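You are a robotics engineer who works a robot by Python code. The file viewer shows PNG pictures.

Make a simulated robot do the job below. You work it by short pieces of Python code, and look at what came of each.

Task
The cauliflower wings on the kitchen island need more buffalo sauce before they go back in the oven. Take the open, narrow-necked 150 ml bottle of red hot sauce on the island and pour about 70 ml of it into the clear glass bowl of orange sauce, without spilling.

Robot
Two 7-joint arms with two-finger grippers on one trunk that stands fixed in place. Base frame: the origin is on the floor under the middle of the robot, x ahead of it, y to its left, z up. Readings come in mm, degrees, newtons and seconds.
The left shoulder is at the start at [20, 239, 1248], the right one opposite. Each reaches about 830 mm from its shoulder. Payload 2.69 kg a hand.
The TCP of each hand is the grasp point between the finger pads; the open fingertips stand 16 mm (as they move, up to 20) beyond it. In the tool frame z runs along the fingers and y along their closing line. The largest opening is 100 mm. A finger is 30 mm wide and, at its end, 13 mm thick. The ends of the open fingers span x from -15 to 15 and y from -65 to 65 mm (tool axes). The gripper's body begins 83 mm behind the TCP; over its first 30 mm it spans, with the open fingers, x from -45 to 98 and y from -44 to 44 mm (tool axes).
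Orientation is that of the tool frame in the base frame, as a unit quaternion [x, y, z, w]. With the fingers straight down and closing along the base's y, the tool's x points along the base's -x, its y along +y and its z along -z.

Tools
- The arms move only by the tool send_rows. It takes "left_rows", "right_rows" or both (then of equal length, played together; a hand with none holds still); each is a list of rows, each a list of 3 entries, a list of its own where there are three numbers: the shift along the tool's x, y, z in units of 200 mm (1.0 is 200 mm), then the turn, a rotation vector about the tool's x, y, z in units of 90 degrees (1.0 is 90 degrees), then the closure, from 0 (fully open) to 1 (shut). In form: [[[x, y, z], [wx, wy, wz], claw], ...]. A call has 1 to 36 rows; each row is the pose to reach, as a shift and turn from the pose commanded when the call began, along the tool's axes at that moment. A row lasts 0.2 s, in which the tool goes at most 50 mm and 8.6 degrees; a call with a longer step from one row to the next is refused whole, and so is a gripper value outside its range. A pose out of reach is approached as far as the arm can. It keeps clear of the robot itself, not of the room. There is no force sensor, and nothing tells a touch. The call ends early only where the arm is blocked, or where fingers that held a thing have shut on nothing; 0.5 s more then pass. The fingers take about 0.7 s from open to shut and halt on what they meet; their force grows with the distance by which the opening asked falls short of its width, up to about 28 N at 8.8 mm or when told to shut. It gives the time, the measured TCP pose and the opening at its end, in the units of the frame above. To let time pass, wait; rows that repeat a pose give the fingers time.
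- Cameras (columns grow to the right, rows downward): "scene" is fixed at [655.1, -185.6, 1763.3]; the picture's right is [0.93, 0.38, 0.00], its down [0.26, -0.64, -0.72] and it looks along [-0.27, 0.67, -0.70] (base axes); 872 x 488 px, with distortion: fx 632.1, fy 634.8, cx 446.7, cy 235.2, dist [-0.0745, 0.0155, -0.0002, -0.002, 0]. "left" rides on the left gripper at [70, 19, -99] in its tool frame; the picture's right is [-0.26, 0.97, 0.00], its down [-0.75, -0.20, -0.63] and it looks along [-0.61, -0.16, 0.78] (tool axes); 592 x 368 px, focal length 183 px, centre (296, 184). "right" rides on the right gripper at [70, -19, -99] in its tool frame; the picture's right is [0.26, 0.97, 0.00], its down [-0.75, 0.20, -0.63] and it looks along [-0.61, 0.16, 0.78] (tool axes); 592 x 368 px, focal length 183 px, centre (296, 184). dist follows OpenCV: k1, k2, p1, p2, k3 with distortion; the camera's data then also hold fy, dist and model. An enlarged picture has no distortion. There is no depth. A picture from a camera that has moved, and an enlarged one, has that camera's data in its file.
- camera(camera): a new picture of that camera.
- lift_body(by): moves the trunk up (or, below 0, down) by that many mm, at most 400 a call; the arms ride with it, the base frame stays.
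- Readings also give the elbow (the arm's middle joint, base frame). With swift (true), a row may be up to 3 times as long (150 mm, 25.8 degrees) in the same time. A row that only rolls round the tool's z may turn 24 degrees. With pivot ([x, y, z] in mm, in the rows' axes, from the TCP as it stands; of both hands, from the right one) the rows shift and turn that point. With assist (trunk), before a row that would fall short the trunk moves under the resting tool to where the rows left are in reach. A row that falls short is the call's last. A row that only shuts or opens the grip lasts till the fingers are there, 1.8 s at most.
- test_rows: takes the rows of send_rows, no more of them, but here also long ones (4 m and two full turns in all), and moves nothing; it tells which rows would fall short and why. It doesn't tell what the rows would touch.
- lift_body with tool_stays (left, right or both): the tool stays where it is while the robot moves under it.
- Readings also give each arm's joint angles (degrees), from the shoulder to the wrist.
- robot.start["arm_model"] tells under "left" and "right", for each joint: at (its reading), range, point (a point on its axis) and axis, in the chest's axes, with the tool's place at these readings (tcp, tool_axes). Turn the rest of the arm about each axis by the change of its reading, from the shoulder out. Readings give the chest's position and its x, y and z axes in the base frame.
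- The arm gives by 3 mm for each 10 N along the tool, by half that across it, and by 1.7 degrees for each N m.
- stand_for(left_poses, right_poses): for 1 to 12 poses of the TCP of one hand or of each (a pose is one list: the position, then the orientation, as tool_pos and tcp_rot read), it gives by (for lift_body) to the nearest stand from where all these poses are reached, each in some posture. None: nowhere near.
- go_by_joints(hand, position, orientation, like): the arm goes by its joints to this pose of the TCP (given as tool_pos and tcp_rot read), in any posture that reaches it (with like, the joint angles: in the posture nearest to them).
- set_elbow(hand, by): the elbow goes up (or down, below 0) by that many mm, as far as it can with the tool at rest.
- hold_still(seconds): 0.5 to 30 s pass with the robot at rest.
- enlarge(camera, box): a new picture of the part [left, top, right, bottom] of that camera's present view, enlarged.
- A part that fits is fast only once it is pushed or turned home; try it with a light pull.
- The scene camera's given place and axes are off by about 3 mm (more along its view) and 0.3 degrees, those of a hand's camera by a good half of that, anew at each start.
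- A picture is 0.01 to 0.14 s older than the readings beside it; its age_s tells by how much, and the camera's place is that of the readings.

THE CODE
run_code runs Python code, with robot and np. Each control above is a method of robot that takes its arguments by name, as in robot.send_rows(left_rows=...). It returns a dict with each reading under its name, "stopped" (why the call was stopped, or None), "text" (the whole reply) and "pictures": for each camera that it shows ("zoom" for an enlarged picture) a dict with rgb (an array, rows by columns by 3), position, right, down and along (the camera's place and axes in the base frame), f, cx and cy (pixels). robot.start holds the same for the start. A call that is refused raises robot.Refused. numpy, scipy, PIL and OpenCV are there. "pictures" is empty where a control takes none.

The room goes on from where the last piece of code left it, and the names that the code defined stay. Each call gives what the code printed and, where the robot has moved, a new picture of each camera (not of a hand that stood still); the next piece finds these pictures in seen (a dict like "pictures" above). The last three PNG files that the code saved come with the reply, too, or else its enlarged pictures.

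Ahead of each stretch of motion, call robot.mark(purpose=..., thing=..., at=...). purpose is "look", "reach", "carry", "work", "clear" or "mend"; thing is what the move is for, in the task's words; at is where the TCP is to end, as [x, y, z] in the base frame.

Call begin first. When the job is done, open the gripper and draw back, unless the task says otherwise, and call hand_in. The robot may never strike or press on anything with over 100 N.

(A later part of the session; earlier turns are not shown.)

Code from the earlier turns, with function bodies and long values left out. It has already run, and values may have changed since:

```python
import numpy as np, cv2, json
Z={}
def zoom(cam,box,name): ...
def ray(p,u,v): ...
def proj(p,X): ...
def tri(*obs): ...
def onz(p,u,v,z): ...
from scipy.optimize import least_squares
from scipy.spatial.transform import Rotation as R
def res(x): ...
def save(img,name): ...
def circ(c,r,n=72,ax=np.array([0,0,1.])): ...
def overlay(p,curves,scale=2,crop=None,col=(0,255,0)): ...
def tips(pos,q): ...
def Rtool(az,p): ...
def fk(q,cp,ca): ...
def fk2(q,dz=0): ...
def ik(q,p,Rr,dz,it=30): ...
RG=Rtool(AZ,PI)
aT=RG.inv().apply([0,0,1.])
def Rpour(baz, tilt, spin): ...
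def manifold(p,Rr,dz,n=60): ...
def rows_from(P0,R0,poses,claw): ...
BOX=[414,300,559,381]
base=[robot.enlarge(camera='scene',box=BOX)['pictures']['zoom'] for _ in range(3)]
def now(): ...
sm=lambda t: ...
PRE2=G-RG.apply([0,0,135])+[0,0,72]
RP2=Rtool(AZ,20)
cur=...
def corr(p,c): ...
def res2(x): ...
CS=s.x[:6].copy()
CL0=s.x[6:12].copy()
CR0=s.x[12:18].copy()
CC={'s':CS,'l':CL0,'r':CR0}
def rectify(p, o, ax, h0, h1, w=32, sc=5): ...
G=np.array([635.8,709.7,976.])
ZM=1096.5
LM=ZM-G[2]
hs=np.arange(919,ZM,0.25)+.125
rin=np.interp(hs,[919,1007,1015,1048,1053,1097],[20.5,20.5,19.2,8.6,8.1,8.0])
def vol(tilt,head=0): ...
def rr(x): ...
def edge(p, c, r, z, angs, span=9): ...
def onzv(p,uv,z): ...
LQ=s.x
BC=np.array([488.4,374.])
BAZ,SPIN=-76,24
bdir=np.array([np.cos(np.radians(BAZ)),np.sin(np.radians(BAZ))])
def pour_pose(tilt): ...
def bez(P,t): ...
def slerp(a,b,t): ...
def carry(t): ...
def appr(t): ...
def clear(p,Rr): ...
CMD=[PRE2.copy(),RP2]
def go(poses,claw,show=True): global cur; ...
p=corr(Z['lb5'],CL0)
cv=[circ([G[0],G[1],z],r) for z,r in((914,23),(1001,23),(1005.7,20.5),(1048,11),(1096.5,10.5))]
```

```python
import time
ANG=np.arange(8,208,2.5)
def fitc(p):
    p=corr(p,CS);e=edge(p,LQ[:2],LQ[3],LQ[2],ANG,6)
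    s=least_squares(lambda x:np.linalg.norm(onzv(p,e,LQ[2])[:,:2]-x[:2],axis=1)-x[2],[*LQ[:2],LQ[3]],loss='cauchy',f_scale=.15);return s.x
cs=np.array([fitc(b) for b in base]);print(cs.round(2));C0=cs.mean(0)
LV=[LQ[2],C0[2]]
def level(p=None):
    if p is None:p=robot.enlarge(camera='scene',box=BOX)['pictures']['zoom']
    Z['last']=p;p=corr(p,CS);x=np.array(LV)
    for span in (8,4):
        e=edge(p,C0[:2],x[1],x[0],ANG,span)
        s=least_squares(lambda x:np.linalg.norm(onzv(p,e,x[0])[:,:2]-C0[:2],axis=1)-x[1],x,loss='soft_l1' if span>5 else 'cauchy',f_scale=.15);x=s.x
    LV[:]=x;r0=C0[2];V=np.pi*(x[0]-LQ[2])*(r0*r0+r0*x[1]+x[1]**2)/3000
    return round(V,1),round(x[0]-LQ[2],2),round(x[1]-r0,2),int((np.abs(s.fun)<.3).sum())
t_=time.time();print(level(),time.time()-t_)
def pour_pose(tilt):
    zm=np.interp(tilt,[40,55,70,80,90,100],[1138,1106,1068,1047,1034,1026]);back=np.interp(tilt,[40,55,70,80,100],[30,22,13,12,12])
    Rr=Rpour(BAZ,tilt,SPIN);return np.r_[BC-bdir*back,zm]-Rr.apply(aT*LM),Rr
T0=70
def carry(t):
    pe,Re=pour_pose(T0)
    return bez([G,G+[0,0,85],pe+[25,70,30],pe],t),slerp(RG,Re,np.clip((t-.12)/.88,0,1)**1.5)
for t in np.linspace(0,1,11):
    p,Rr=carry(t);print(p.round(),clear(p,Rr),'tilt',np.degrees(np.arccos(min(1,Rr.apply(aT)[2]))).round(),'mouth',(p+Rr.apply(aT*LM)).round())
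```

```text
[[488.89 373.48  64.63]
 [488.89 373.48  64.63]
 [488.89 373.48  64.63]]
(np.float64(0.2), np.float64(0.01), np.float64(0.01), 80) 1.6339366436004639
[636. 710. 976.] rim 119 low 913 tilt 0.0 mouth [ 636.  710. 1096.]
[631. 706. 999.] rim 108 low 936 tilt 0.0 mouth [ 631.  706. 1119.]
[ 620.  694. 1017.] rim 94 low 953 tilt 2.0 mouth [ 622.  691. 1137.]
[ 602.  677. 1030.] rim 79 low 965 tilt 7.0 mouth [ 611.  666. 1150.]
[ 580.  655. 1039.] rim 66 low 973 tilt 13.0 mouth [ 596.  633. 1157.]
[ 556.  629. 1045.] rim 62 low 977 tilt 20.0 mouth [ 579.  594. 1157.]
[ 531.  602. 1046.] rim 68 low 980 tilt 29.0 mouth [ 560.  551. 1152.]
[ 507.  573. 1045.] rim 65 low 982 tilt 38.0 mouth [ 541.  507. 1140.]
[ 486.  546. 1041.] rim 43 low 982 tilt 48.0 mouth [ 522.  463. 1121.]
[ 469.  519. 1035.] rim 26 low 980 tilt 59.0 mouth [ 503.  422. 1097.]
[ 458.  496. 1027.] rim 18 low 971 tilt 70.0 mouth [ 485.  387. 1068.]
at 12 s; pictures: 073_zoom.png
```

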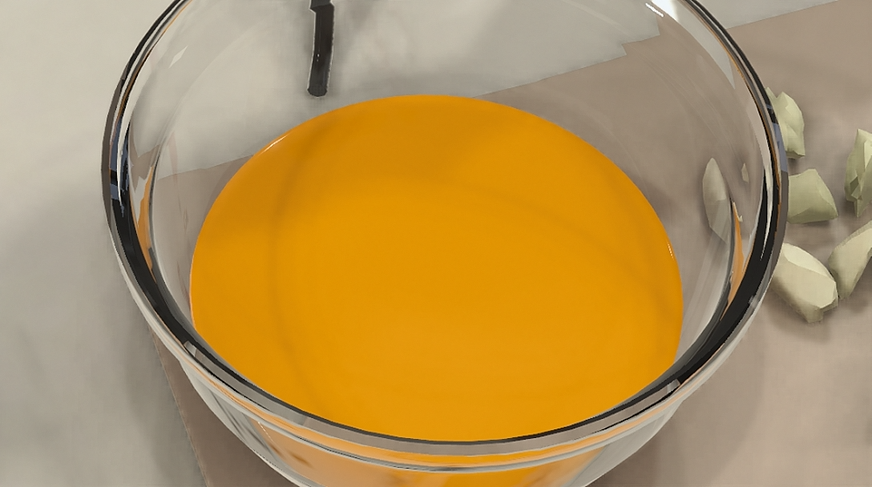

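```python
robot.mark(purpose='carry',thing='bottle of red hot sauce',at=[float(v) for v in pour_pose(70)[0]])
go([carry(sm(t)) for t in np.linspace(0,1,27)[1:]],1.0)
def bottle_curves():
    p,Rr=now();a=Rr.apply(aT);return [circ(p+a*(z-G[2]),r,ax=a) for z,r in((914,23),(1001,23),(1048,11),(1080,13.5),(1096.5,10.5))]
zoom('scene',[370,190,600,400],'sp1');zoom('right',[390,140,592,300],'rp1');zoom('left',[100,5,490,250],'lp1')
for n in('sp1','rp1','lp1'):save(overlay(corr(Z[n],CC[n[0]]),bottle_curves(),2),n+'.png')
print(level())
```

```text
t 18.2 stopped None pos [ 459.2  496.6 1026.3] err [ 1.3  0.1 -0.5] [-0.38  0.13  0.03] w 41.7 [168.0, 25.2, -30.5, 130.1, -12.1, 34.7, 95.6] [103.6, 387.7, 1370.8] [19.2, -0.1, 1097.3]
sp1 2.31 times; it has an f, cx and cy of its own (487, 872, 3)
rp1 2.30 times; it has an f, cx and cy of its own (368, 592, 3)
lp1 1.50 times; it has an f, cx and cy of its own (368, 592, 3)
(np.float64(0.1), np.float64(0.01), np.float64(-0.02), 80)
at 18 s; pictures: scene, left, sp1.png, rp1.png, lp1.png
```

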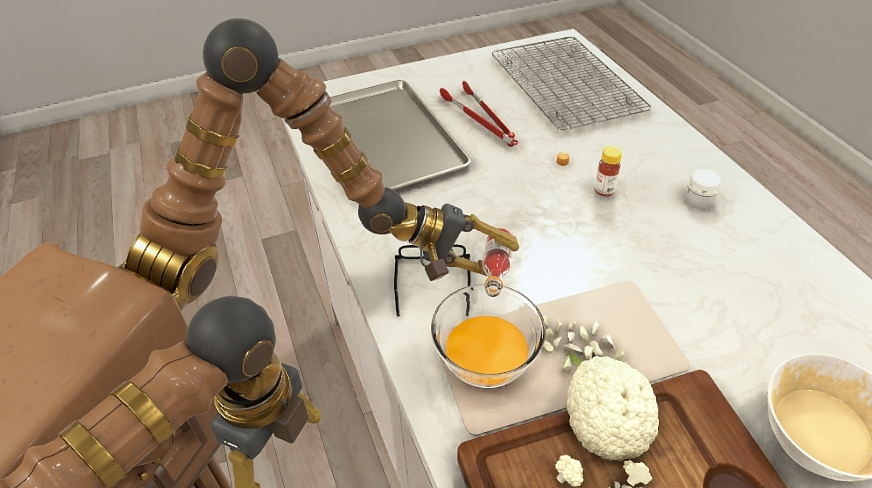

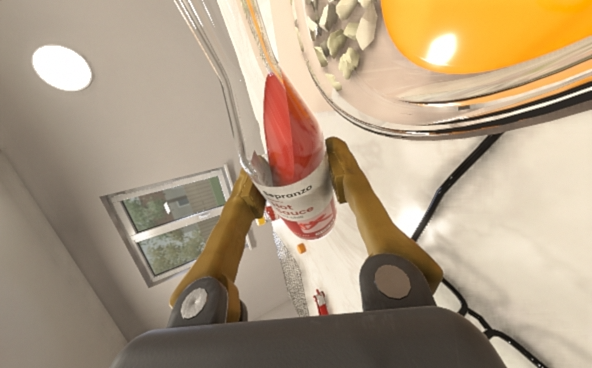

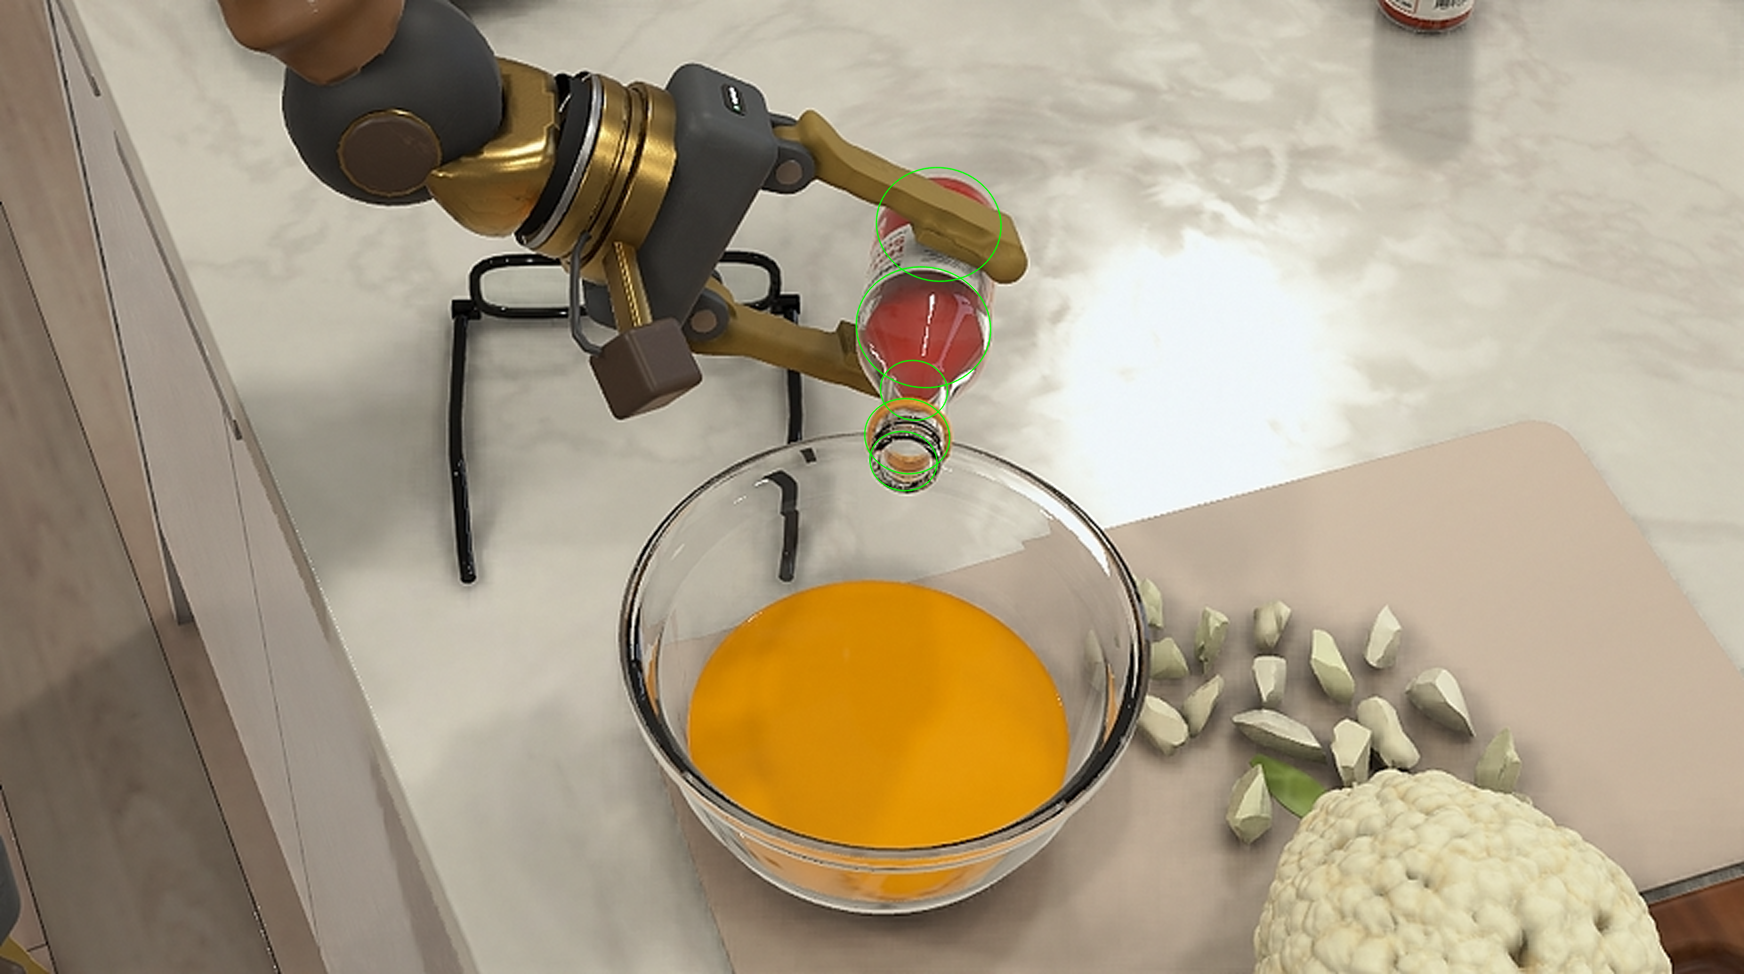

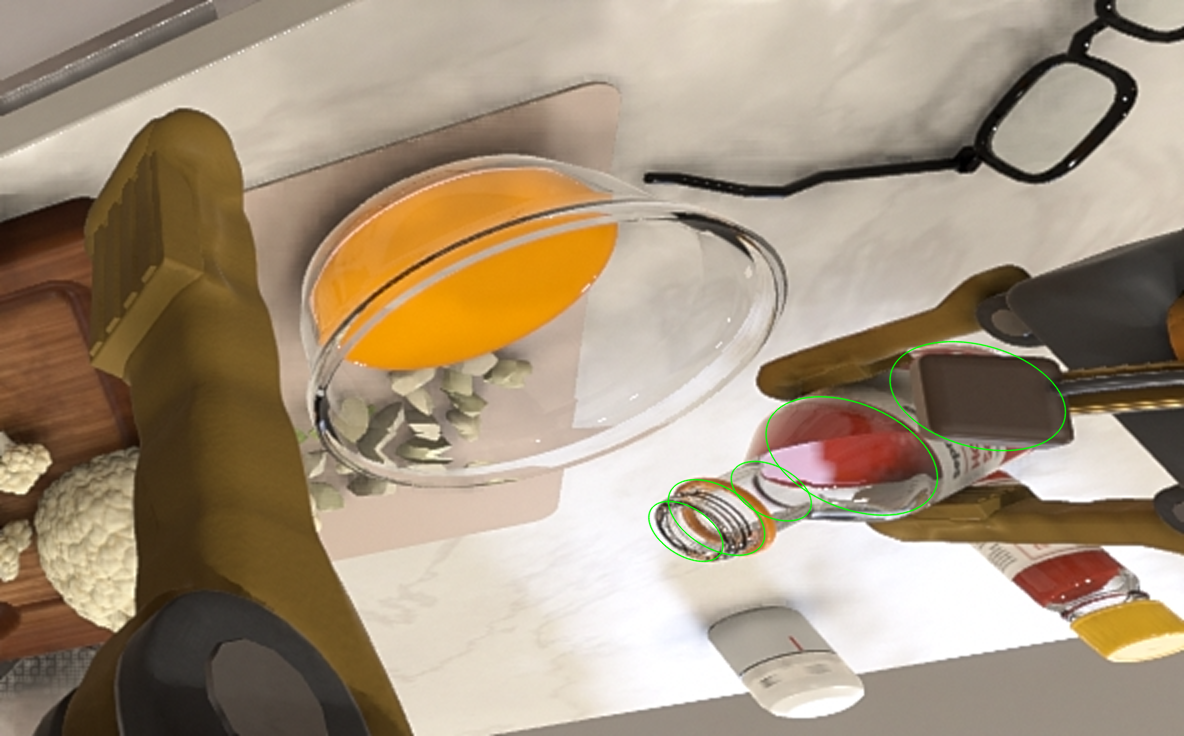

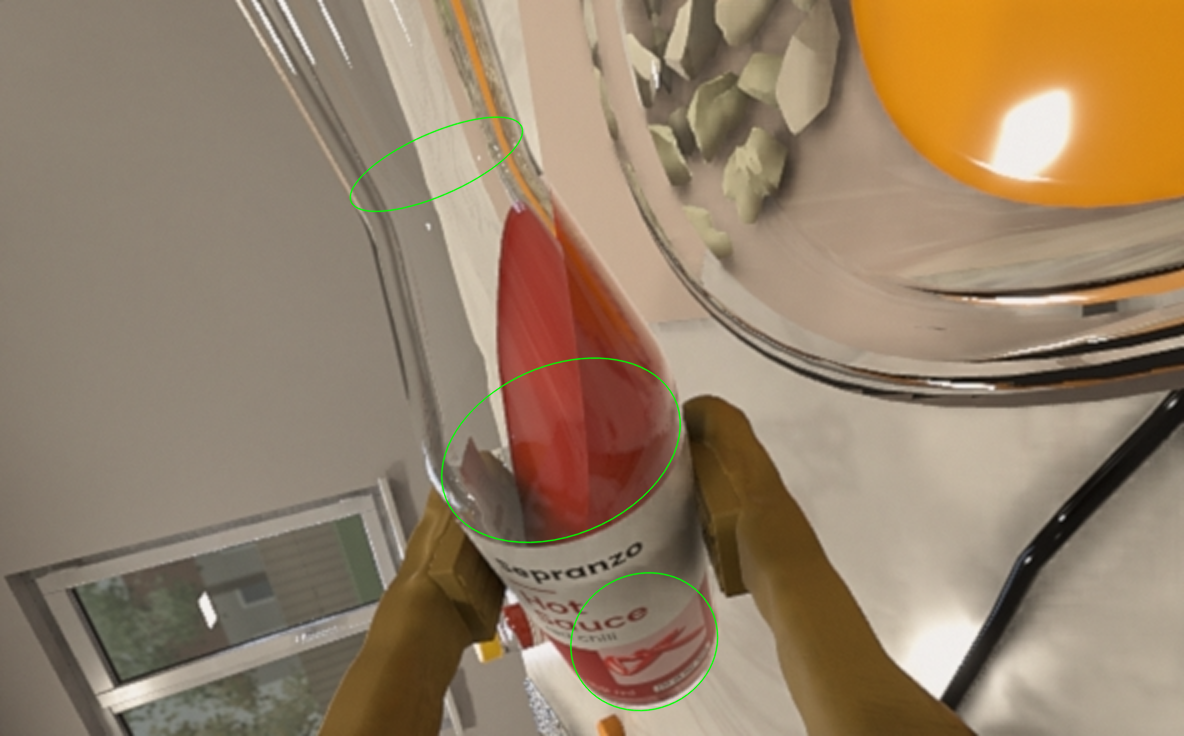

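```python
def tilt_now(): return float(np.degrees(np.arccos(now()[1].apply(aT)[2])))
robot.mark(purpose='work',thing='bottle of red hot sauce',at=[float(v) for v in pour_pose(90)[0]])
go([pour_pose(t) for t in(71,73,75.3,77.5,79.4,81,82.2,83.2,84.1,84.9,85.5,86)],1.0)
print(tilt_now(),level());save(Z['last']['rgb'],'a.png')
zoom('right',[400,160,580,280],'rp2');save(Z['rp2']['rgb'][::-1,::-1].copy(),'b.png')
```

```text
t 21.0 stopped None pos [ 455.6  501.7 1030.5] err [-0.8 -0.6 -0.3] [-0.06 -0.16 -0.08] w 41.7 [160.7, 14.8, -31.4, 132.0, -6.9, 42.8, 89.2] [146.4, 334.6, 1381.6] [19.2, 0.0, 1097.3]
85.90505996523727 (np.float64(-8.1), np.float64(-0.62), np.float64(-0.13), 46)
rp2 3.07 times; it has an f, cx and cy of its own (368, 592, 3)
at 21 s; pictures: scene, left, a.png, b.png
```

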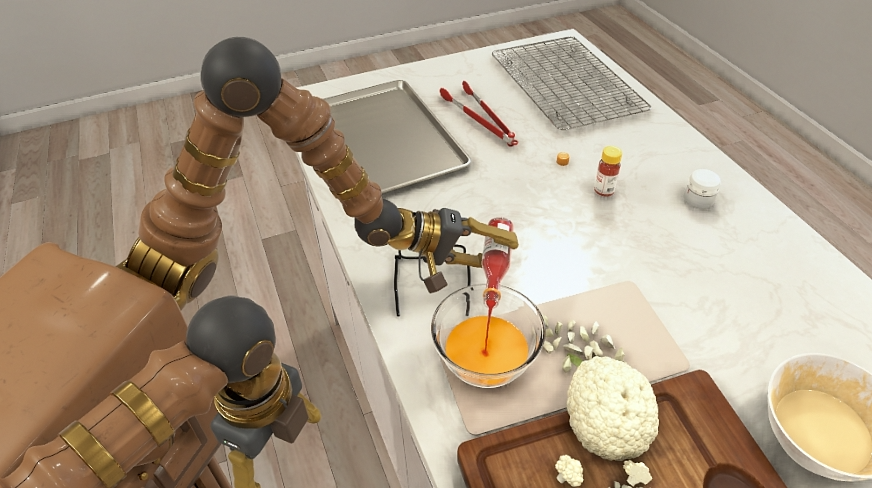

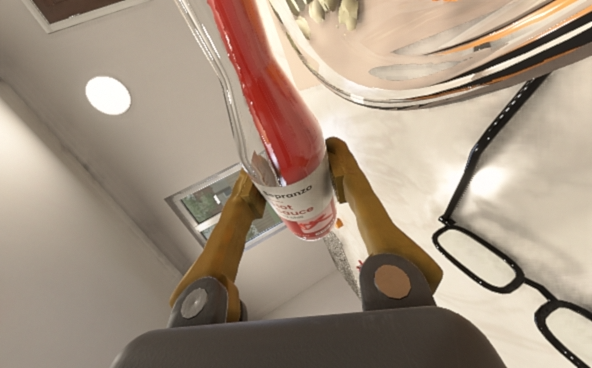

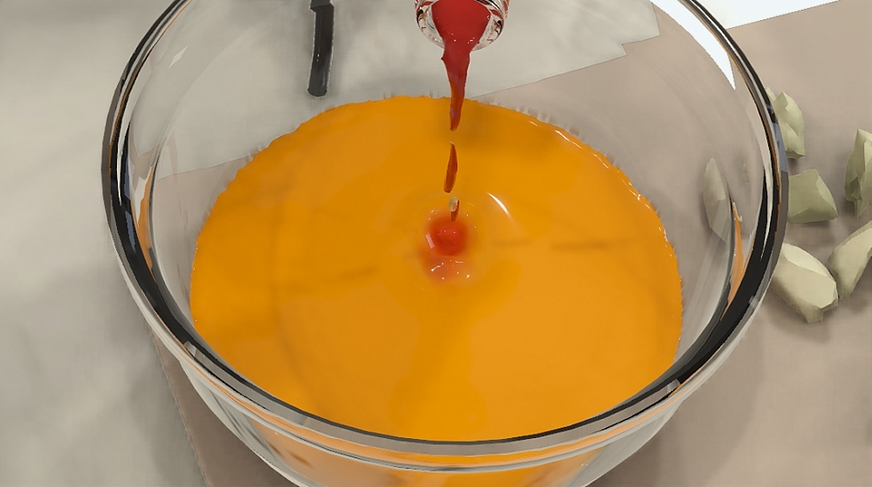

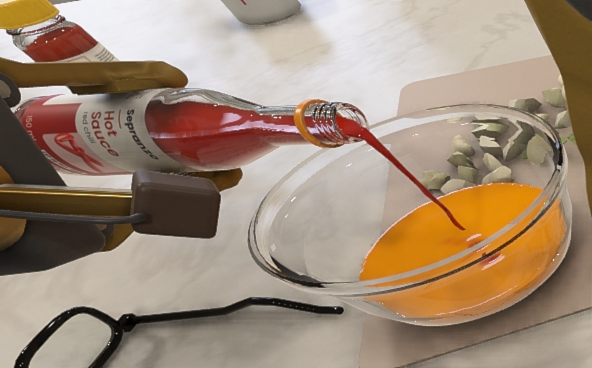

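```python
r=robot.enlarge(camera='scene',box=BOX);pa=r['pictures']['zoom']
go([pour_pose(t) for t in np.linspace(86,87.3,7)[1:]],1.0)
pb=robot.enlarge(camera='scene',box=BOX)['pictures']['zoom']
zoom('right',[400,160,580,280],'rp3');zoom('left',[130,0,430,190],'lp3');TP3=now()
print(level(pa),tilt_now(),level(pb));save(pb['rgb'],'a.png');save(Z['rp3']['rgb'][::-1,::-1].copy(),'b.png');save(Z['lp3']['rgb'],'c.png')
```

```text
t 25.0 stopped None pos [ 456.2  501.4 1033.9] err [-0.2 -1.   2.1] [-0.17  0.21 -0.08] w 41.7 [160.3, 13.7, -31.4, 132.0, -6.4, 42.6, 88.7] [147.0, 330.0, 1380.6] [19.3, -0.3, 1097.3]
rp3 3.07 times; it has an f, cx and cy of its own (368, 592, 3)
lp3 1.94 times; it has an f, cx and cy of its own (368, 592, 3)
(np.float64(3.2), np.float64(0.24), np.float64(0.34), 67) 87.18989962544329 (np.float64(14.4), np.float64(1.09), np.float64(0.79), 66)
at 25 s; pictures: scene, a.png, b.png, c.png
```

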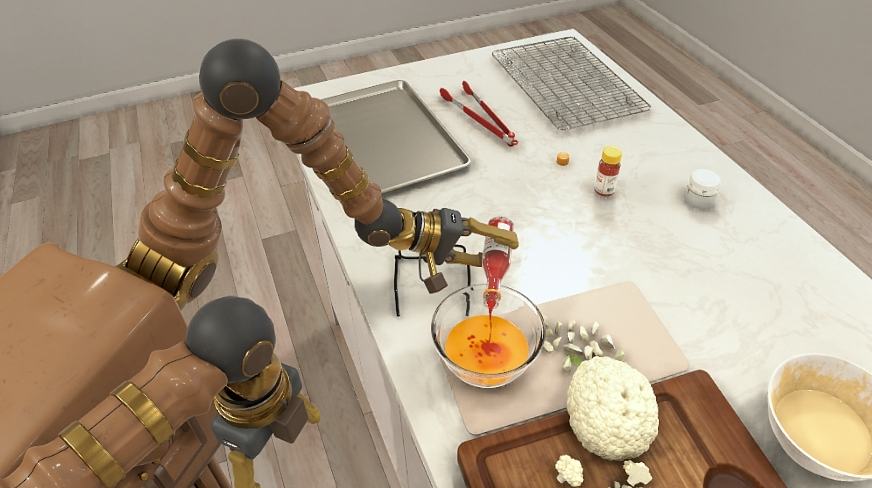

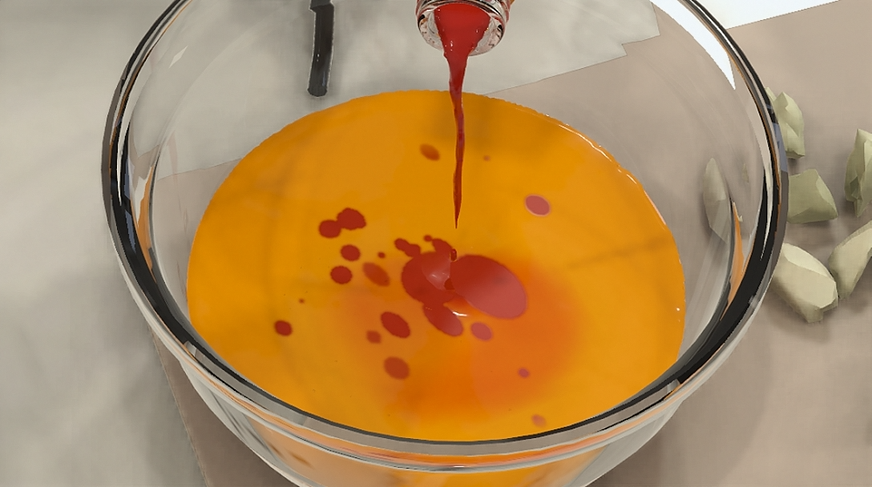

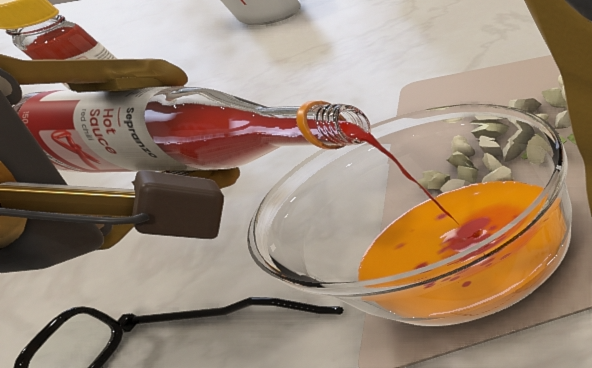

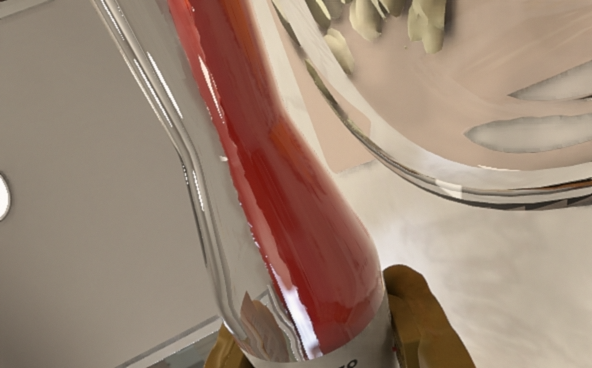

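```python
pa=robot.enlarge(camera='scene',box=BOX)['pictures']['zoom']
go([pour_pose(t) for t in np.linspace(87.3,88.6,4)[1:]],1.0)
pb=robot.enlarge(camera='scene',box=BOX)['pictures']['zoom']
zoom('right',[440,200,540,262],'rp4');zoom('left',[130,0,430,190],'lp4');TP4=now()
print(level(pa),tilt_now(),level(pb));save(pb['rgb'],'a.png')
from scipy.optimize import brentq
def waterline(TP,V):
    p,Rr=TP;a=Rr.apply(aT);t=np.arccos(a[2]);hd=brentq(lambda h:vol(np.degrees(t),h)-V,-150,40)
    up=(np.array([0,0,1.])-a*a[2])/np.sin(t);sd=np.cross(a,up)
    u=(ZM*np.cos(t)-8*np.sin(t)+hd-hs*np.cos(t))/np.sin(t);m=(np.abs(u)<rin)&(hs>1000);w=np.sqrt(rin[m]**2-u[m]**2)
    c=p+Rr.apply([0,.6,0])+np.outer(hs[m]-G[2],a)+np.outer(u[m],up)
    return [c+np.outer(w,sd),c-np.outer(w,sd)]
def wl_img(n,TP,Vs,crop):
    p=corr(Z[n],CC[n[0]]);im=cv2.resize(p['rgb'],None,fx=2,fy=2,interpolation=cv2.INTER_CUBIC)
    for V,col in zip(Vs,((0,255,0),(0,255,255),(255,255,0))):
        for c in waterline(TP,V):
            for u,v in proj(p,c[::8])*2:cv2.circle(im,(int(u),int(v)),1,col,-1)
    return im[:,crop[0]*2:crop[1]*2]
TP1=(np.array([459.2,496.6,1026.3]),R.from_rotvec(np.radians([-.38,.13,.03]))*pour_pose(70)[1])
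save(np.hstack([wl_img('lp1',TP1,(124,114,104),(180,360)),wl_img('lp3',TP3,(100,90,80),(140,400)),wl_img('lp4',TP4,(90,80,70),(140,400))]),'b.png')
save(Z['rp4']['rgb'][::-1,::-1].copy(),'c.png')
```

```text
t 28.1 stopped None pos [ 455.2  502.9 1032.6] err [-1.2  0.4 -0.3] [ 0.09  0.02 -0.19] w 41.7 [159.8, 13.1, -31.7, 132.2, -6.1, 43.5, 88.0] [152.3, 329.0, 1379.7] [19.3, -0.2, 1097.3]
rp4 5.92 times; it has an f, cx and cy of its own (368, 592, 3)
lp4 1.94 times; it has an f, cx and cy of its own (368, 592, 3)
(np.float64(17.3), np.float64(1.3), np.float64(0.9), 70) 88.69168405252924 (np.float64(19.4), np.float64(1.46), np.float64(0.93), 61)
at 28 s; pictures: scene, a.png, b.png, c.png
```

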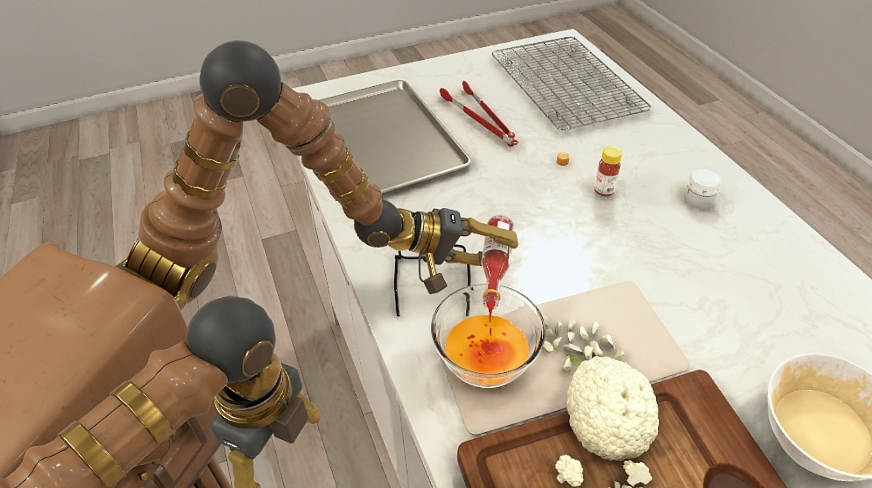

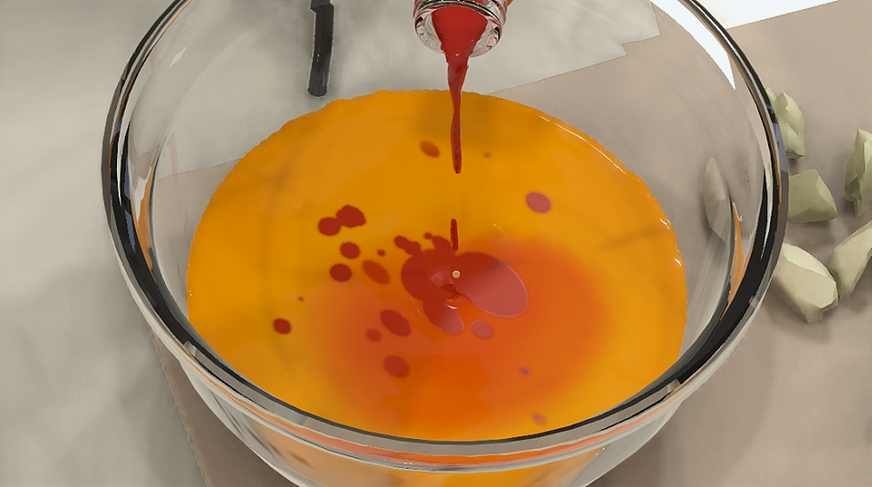

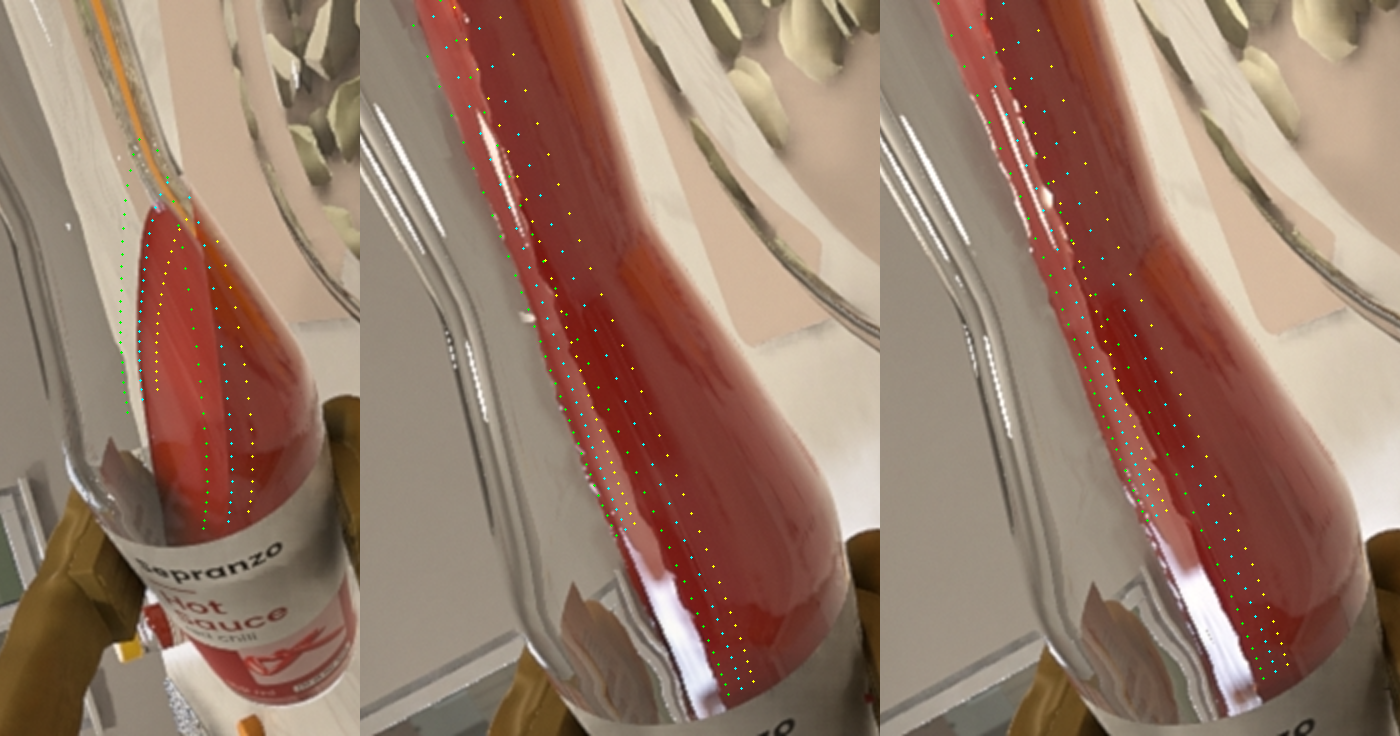

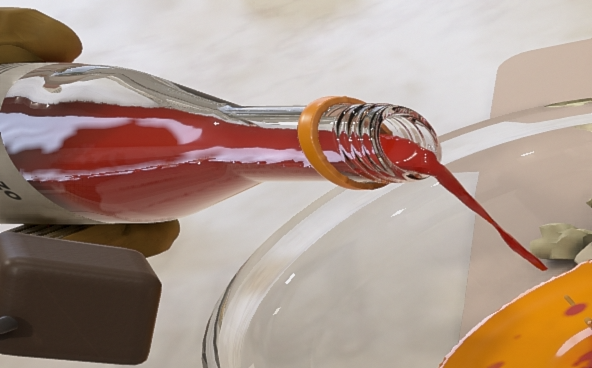

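```python
pa=robot.enlarge(camera='scene',box=BOX)['pictures']['zoom']
go([pour_pose(t) for t in np.linspace(88.6,91.3,17)[1:]],1.0)
pb=robot.enlarge(camera='scene',box=BOX)['pictures']['zoom']
zoom('right',[400,160,580,280],'rp5');zoom('left',[130,0,430,190],'lp5');TP5=now()
print(level(pa),tilt_now(),level(pb));save(pb['rgb'],'a.png')
save(wl_img('lp5',TP5,(80,70,60),(140,400)),'b.png')
save(Z['rp5']['rgb'][::-1,::-1].copy(),'c.png')
```

```text
t 33.6 stopped None pos [ 456.7  502.1 1035.6] err [ 0.3 -0.4 -0.1] [-0.38  0.22 -0.12] w 41.7 [158.9, 11.3, -31.7, 132.2, -5.0, 43.9, 87.1] [157.4, 316.5, 1379.0] [19.3, -0.2, 1097.3]
rp5 3.07 times; it has an f, cx and cy of its own (368, 592, 3)
lp5 1.94 times; it has an f, cx and cy of its own (368, 592, 3)
(np.float64(30.1), np.float64(2.24), np.float64(1.51), 67) 90.98693885086344 (np.float64(40.3), np.float64(3.0), np.float64(1.66), 52)
at 34 s; pictures: scene, a.png, b.png, c.png
```

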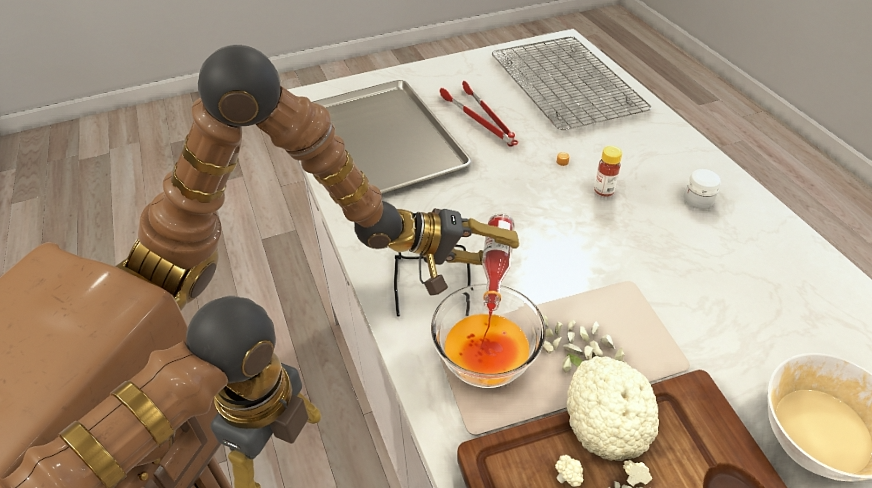

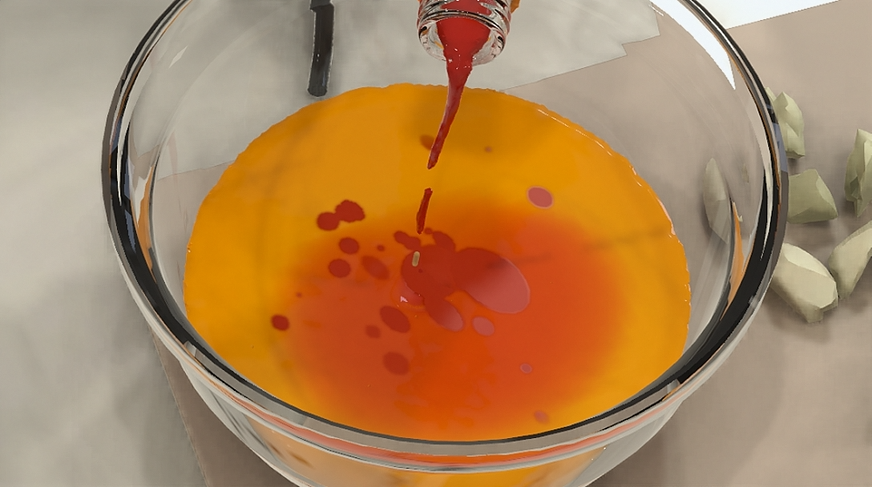

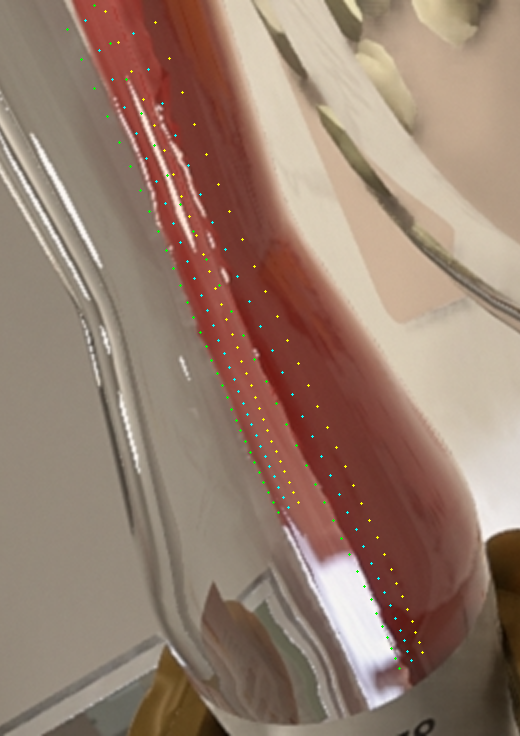

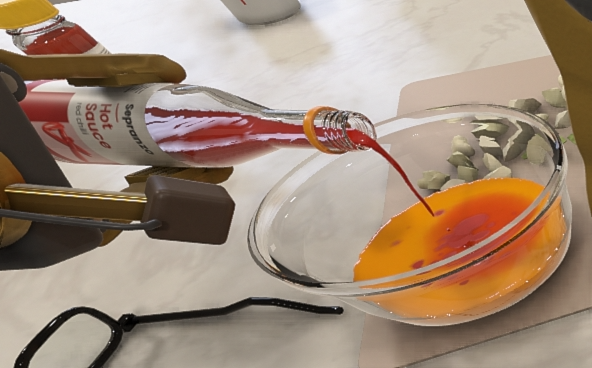

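```python
log=[(25,14.4),(27.1,17.3),(28.1,19.4),(30.2,30.1),(33.6,40.3)]
l=level();log.append((35.7,l[0]));print(l)
tl=91.3;est=0.5*l[0]+0.5*47.5;rate=3.3;shots=[]
for i in range(6):
    rem=(65.5-est)/rate
    if rem<0.45:break
    n=int(np.clip(round((min(rem,2.6)-0.3)/0.2),1,12))
    go([pour_pose(tl+0.075*k) for k in range(1,n+1)],1.0,False);tl+=0.075*n
    l=level();log.append((cur['time_s'],l[0]));shots.append(Z['last'])
    A=np.array(log[-5:]);k=np.polyfit(A[:,0],A[:,1],1);rate=float(np.clip(k[0],2,5));est=float(np.polyval(k,cur['time_s']))
    print(cur['time_s'],round(tilt_now(),1),l,round(est,1),round(rate,2))
    if cur['stopped']:break
zoom('left',[130,0,430,190],'lp6');TP6=now()
go([pour_pose(t) for t in(tl-2.5,tl-7,tl-12,76,72,70)],1.0)
print(level());save(Z['last']['rgb'],'a.png')
save(wl_img('lp6',TP6,(60,50,40),(140,400)),'b.png')
```

```text
(np.float64(52.6), np.float64(3.89), np.float64(1.98), 62)
38.3 92.0 (np.float64(51.9), np.float64(3.83), np.float64(2.17), 58) 56.1 3.37
40.8 93.0 (np.float64(69.4), np.float64(5.09), np.float64(2.47), 72) 66.5 3.47
lp6 1.94 times; it has an f, cx and cy of its own (368, 592, 3)
t 42.5 stopped None pos [ 457.9  496.6 1025.5] err [ 0.   0.1 -1.3] [-0.16  0.    0.06] w 41.7 [168.2, 25.3, -30.6, 130.3, -12.0, 35.0, 95.2] [101.6, 388.4, 1372.8] [19.3, -0.1, 1097.0]
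(np.float64(68.1), np.float64(4.99), np.float64(2.52), 70)
at 43 s; pictures: scene, left, a.png, b.png
```

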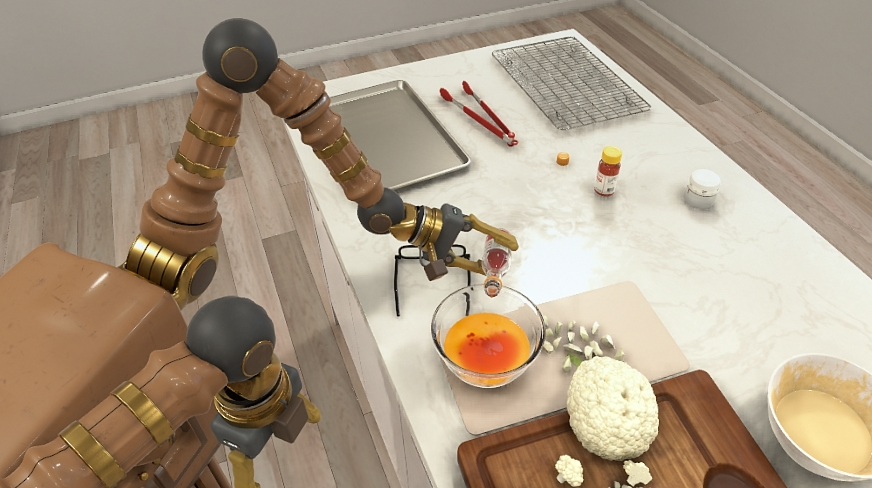

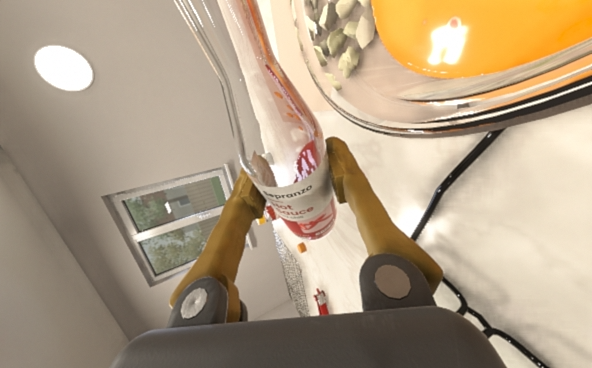

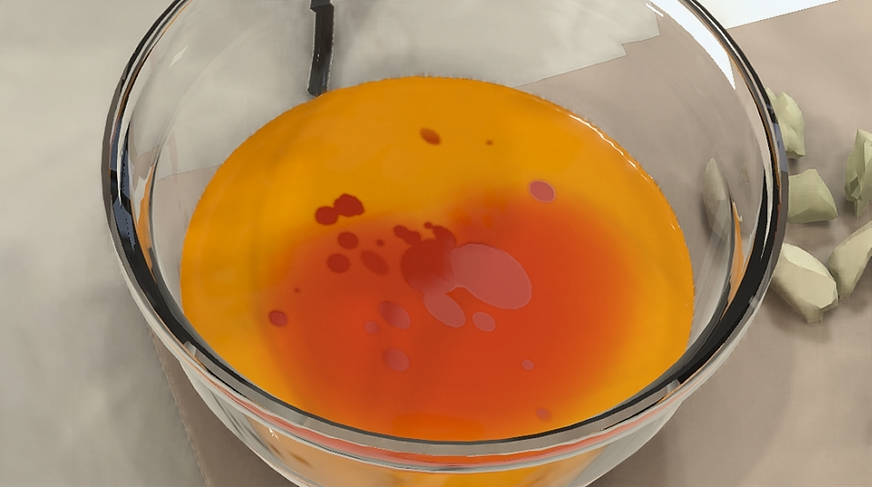

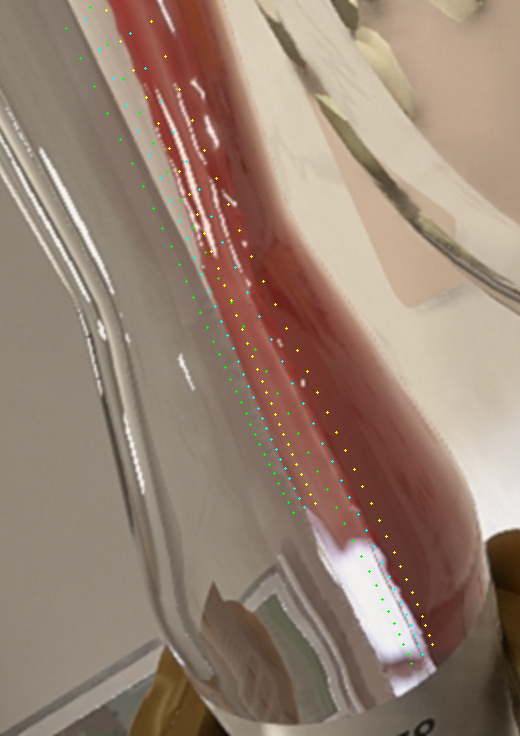

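```python
print(level());save(Z['last']['rgb'],'a.png')
zoom('right',[390,140,592,300],'rp7');zoom('left',[100,5,490,250],'lp7');TP7=now()
# same gauge with the two hand cameras, before and after
for n0,n1,ang in(('rp1','rp7',np.arange(5,110,2.5)),('lp1','lp7',np.arange(50,150,2.5))):
    out=[]
    for n,g in((n0,0),(n1,5)):
        p=corr(Z[n],CC[n[0]]);e=edge(p,LQ[:2],LQ[3]+g/2,LQ[2]+g,ang,5)
        e=e[e[:,1]>8]
        s=least_squares(lambda x:np.linalg.norm(onzv(p,e,LQ[2]+x[0])[:,:2]-LQ[:2],axis=1)-LQ[3]-0.5*x[0],[g],loss='soft_l1',f_scale=.2);out.append(s.x[0])
    print(n0,np.round(out,2),len(e),(out[1]-out[0])*np.pi*65.7**2/1000)
save(wl_img('lp7',TP7,(55,45,35),(200,400)),'b.png');save(Z['rp7']['rgb'][::-1,::-1].copy(),'c.png')
```

```text
(np.float64(67.2), np.float64(4.93), np.float64(2.53), 71)
rp7 2.30 times; it has an f, cx and cy of its own (368, 592, 3)
lp7 1.50 times; it has an f, cx and cy of its own (368, 592, 3)
rp1 [0.25 4.7 ] 42 60.43945574037125
lp1 [1.4  5.25] 26 52.21725209369596
at 43 s; pictures: a.png, b.png, c.png
```

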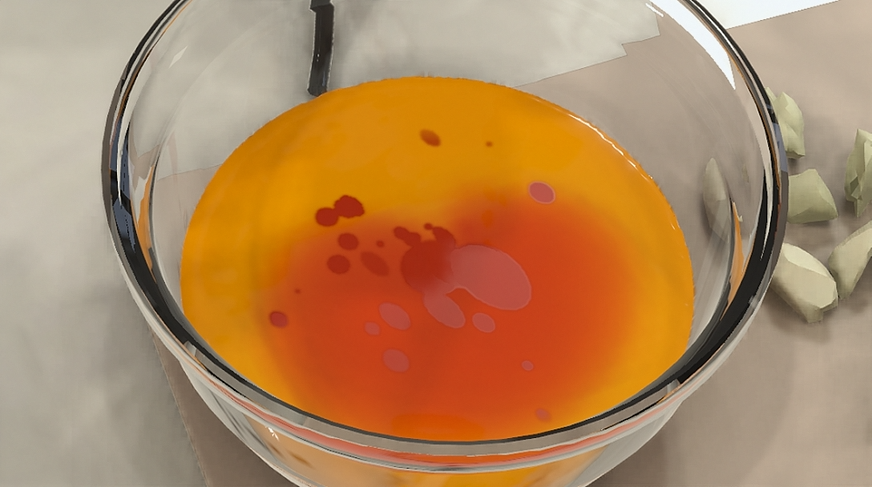

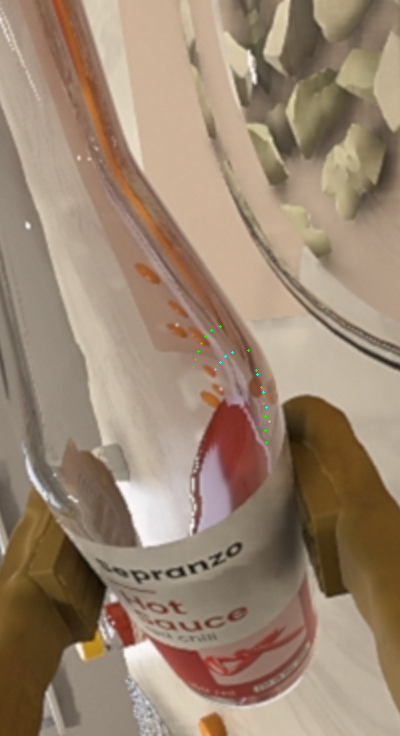

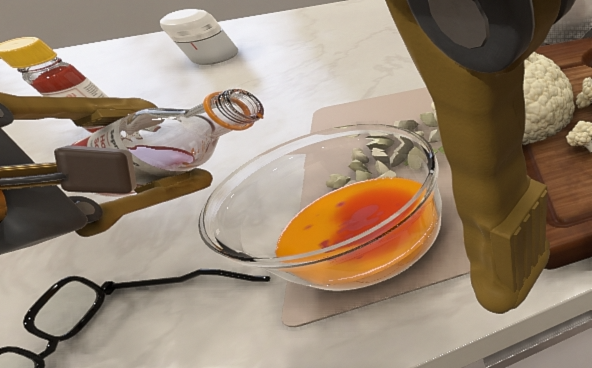

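```python
cur=robot.hold_still(seconds=2.0)
print(level());save(Z['last']['rgb'],'a.png')
zoom('right',[390,140,592,300],'rp8');zoom('left',[100,5,490,250],'lp8');TP8=now();zoom('left',[240,110,370,205],'lp9')
for n in('rp1','rp7','rp8','lp1','lp7','lp8'):print(n,Z[n]['position'],Z[n]['along'])
out=[]
for n,g in(('rp1',0),('rp7',5),('rp8',5)):
    q=dict(Z['rp1']);q['rgb']=Z[n]['rgb'];p=corr(q,CR0);e=edge(p,LQ[:2],LQ[3]+g/2,LQ[2]+g,np.arange(5,110,2.5),5)
    s=least_squares(lambda x:np.linalg.norm(onzv(p,e,LQ[2]+x[0])[:,:2]-LQ[:2],axis=1)-LQ[3]-0.5*x[0],[g],loss='soft_l1',f_scale=.2);out.append(s.x[0])
    g0=lambda im:cv2.cvtColor(im,cv2.COLOR_RGB2GRAY)[20:115,290:590].astype(np.float32)
    print(n,cv2.phaseCorrelate(g0(Z['rp1']['rgb']),g0(Z[n]['rgb']))[0])
print('right cam ml',(np.array(out)-out[0])*np.pi*65.7**2/1000)
def waterline(TP,V):
    p,Rr=TP;a=Rr.apply(aT);t=np.arccos(a[2]);hd=brentq(lambda h:vol(np.degrees(t),h)-V,-150,40)
    up=(np.array([0,0,1.])-a*a[2])/np.sin(t);sd=np.cross(a,up)
    u=(ZM*np.cos(t)-8*np.sin(t)+hd-hs*np.cos(t))/np.sin(t);m=(np.abs(u)<rin)&(hs>965);w=np.sqrt(rin[m]**2-u[m]**2)
    c=p+Rr.apply([0,.6,0])+np.outer(hs[m]-G[2],a)+np.outer(u[m],up)
    return [c+np.outer(w,sd),c-np.outer(w,sd)]
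save(wl_img('lp9',TP8,(52,45,38),(150,500)),'b.png')
```

```text
(np.float64(67.3), np.float64(4.93), np.float64(2.53), 71)
rp8 2.30 times; it has an f, cx and cy of its own (368, 592, 3)
lp8 1.50 times; it has an f, cx and cy of its own (368, 592, 3)
lp9 3.87 times; it has an f, cx and cy of its own (368, 592, 3)
rp1 [ 292.3   14.4 1229.9] [ 0.6083  0.1587 -0.7777]
rp7 [ 292.2   14.4 1229.9] [ 0.6083  0.1588 -0.7776]
rp8 [ 292.3   14.4 1229.9] [ 0.6083  0.1588 -0.7776]
lp1 [ 404.4  397.9 1072.5] [ 0.417   0.8329 -0.3637]
lp7 [ 401.8  396.8 1072. ] [ 0.418   0.8347 -0.3585]
lp8 [ 401.8  396.8 1072. ] [ 0.418   0.8347 -0.3585]
rp1 (0.0, 0.0)
rp7 (0.011920003615983887, 0.02056882164569629)
rp8 (-0.002386313158865505, -0.008327872295794236)
right cam ml [ 0.         60.47089264 60.62718946]
at 45 s; pictures: scene, a.png, b.png
```

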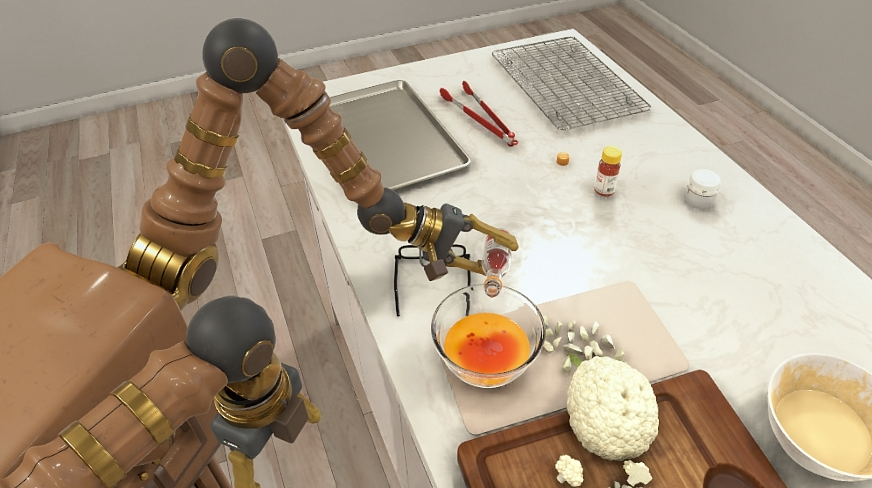

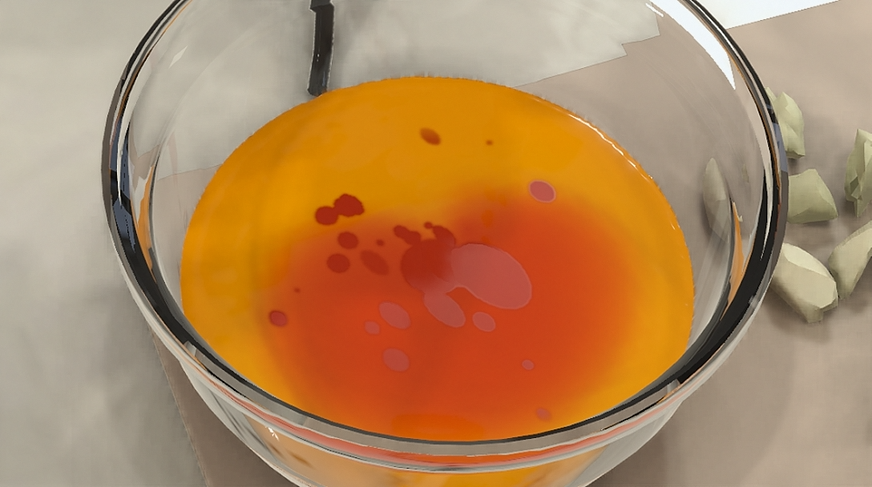

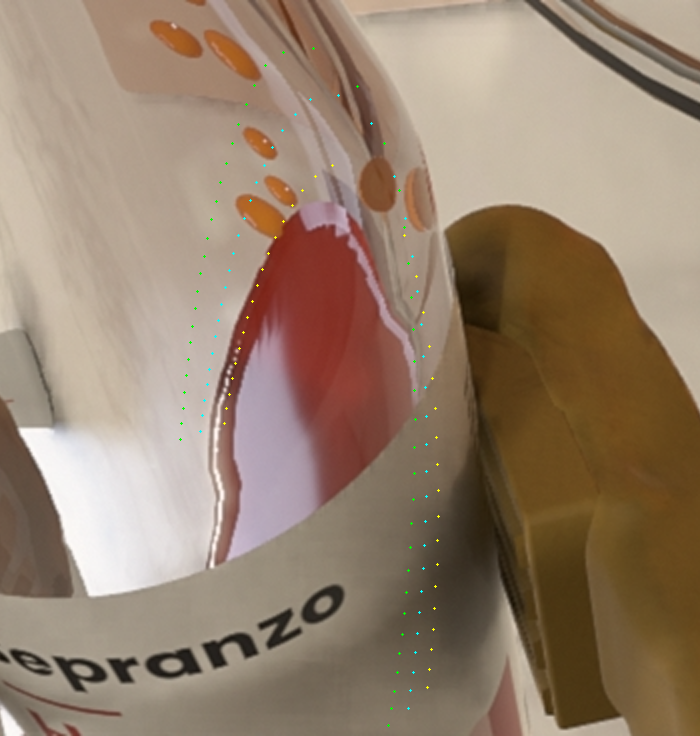

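```python
zoom('right',[390,160,515,250],'rw9')
def unwrap(p,angs):
    dzs=np.arange(10,-5,-0.05);A,D=np.meshgrid(np.radians(angs),dzs);r_=LQ[3]+0.51*D
    uv=proj(p,np.c_[(LQ[0]+r_*np.cos(A)).ravel(),(LQ[1]+r_*np.sin(A)).ravel(),(LQ[2]+D).ravel()]).reshape(*A.shape,2).astype(np.float32)
    im=cv2.remap(p['rgb'],uv[...,0]-.5,uv[...,1]-.5,cv2.INTER_CUBIC)
    for d in(0,5):im[int((10-d)*20),::8]=(0,255,0)
    return im
print(cv2.phaseCorrelate(*[cv2.cvtColor(Z[n]['rgb'],cv2.COLOR_RGB2GRAY)[0:100,370:590].astype(np.float32) for n in('rw2','rw9')]))
q=dict(Z['rw2']);q['rgb']=Z['rw9']['rgb']
an=np.linspace(-20,140,800);an2=np.linspace(0,215,800)
save(np.vstack([np.hstack([unwrap(corr(Z['rw2'],CR0),an),unwrap(corr(q,CR0),an)]),np.hstack([unwrap(corr(base[0],CS),an2),unwrap(corr(Z['last'],CS),an2)])]),'a.png')
save(np.hstack([Z['rw2']['rgb'][::-1,::-1],Z['rw9']['rgb'][::-1,::-1]]),'b.png')
```

```text
rw9 4.09 times; it has an f, cx and cy of its own (368, 592, 3)
((0.913049733227453, 1.4547501276814785), 0.6782126832750108)
at 45 s; pictures: a.png, b.png
```

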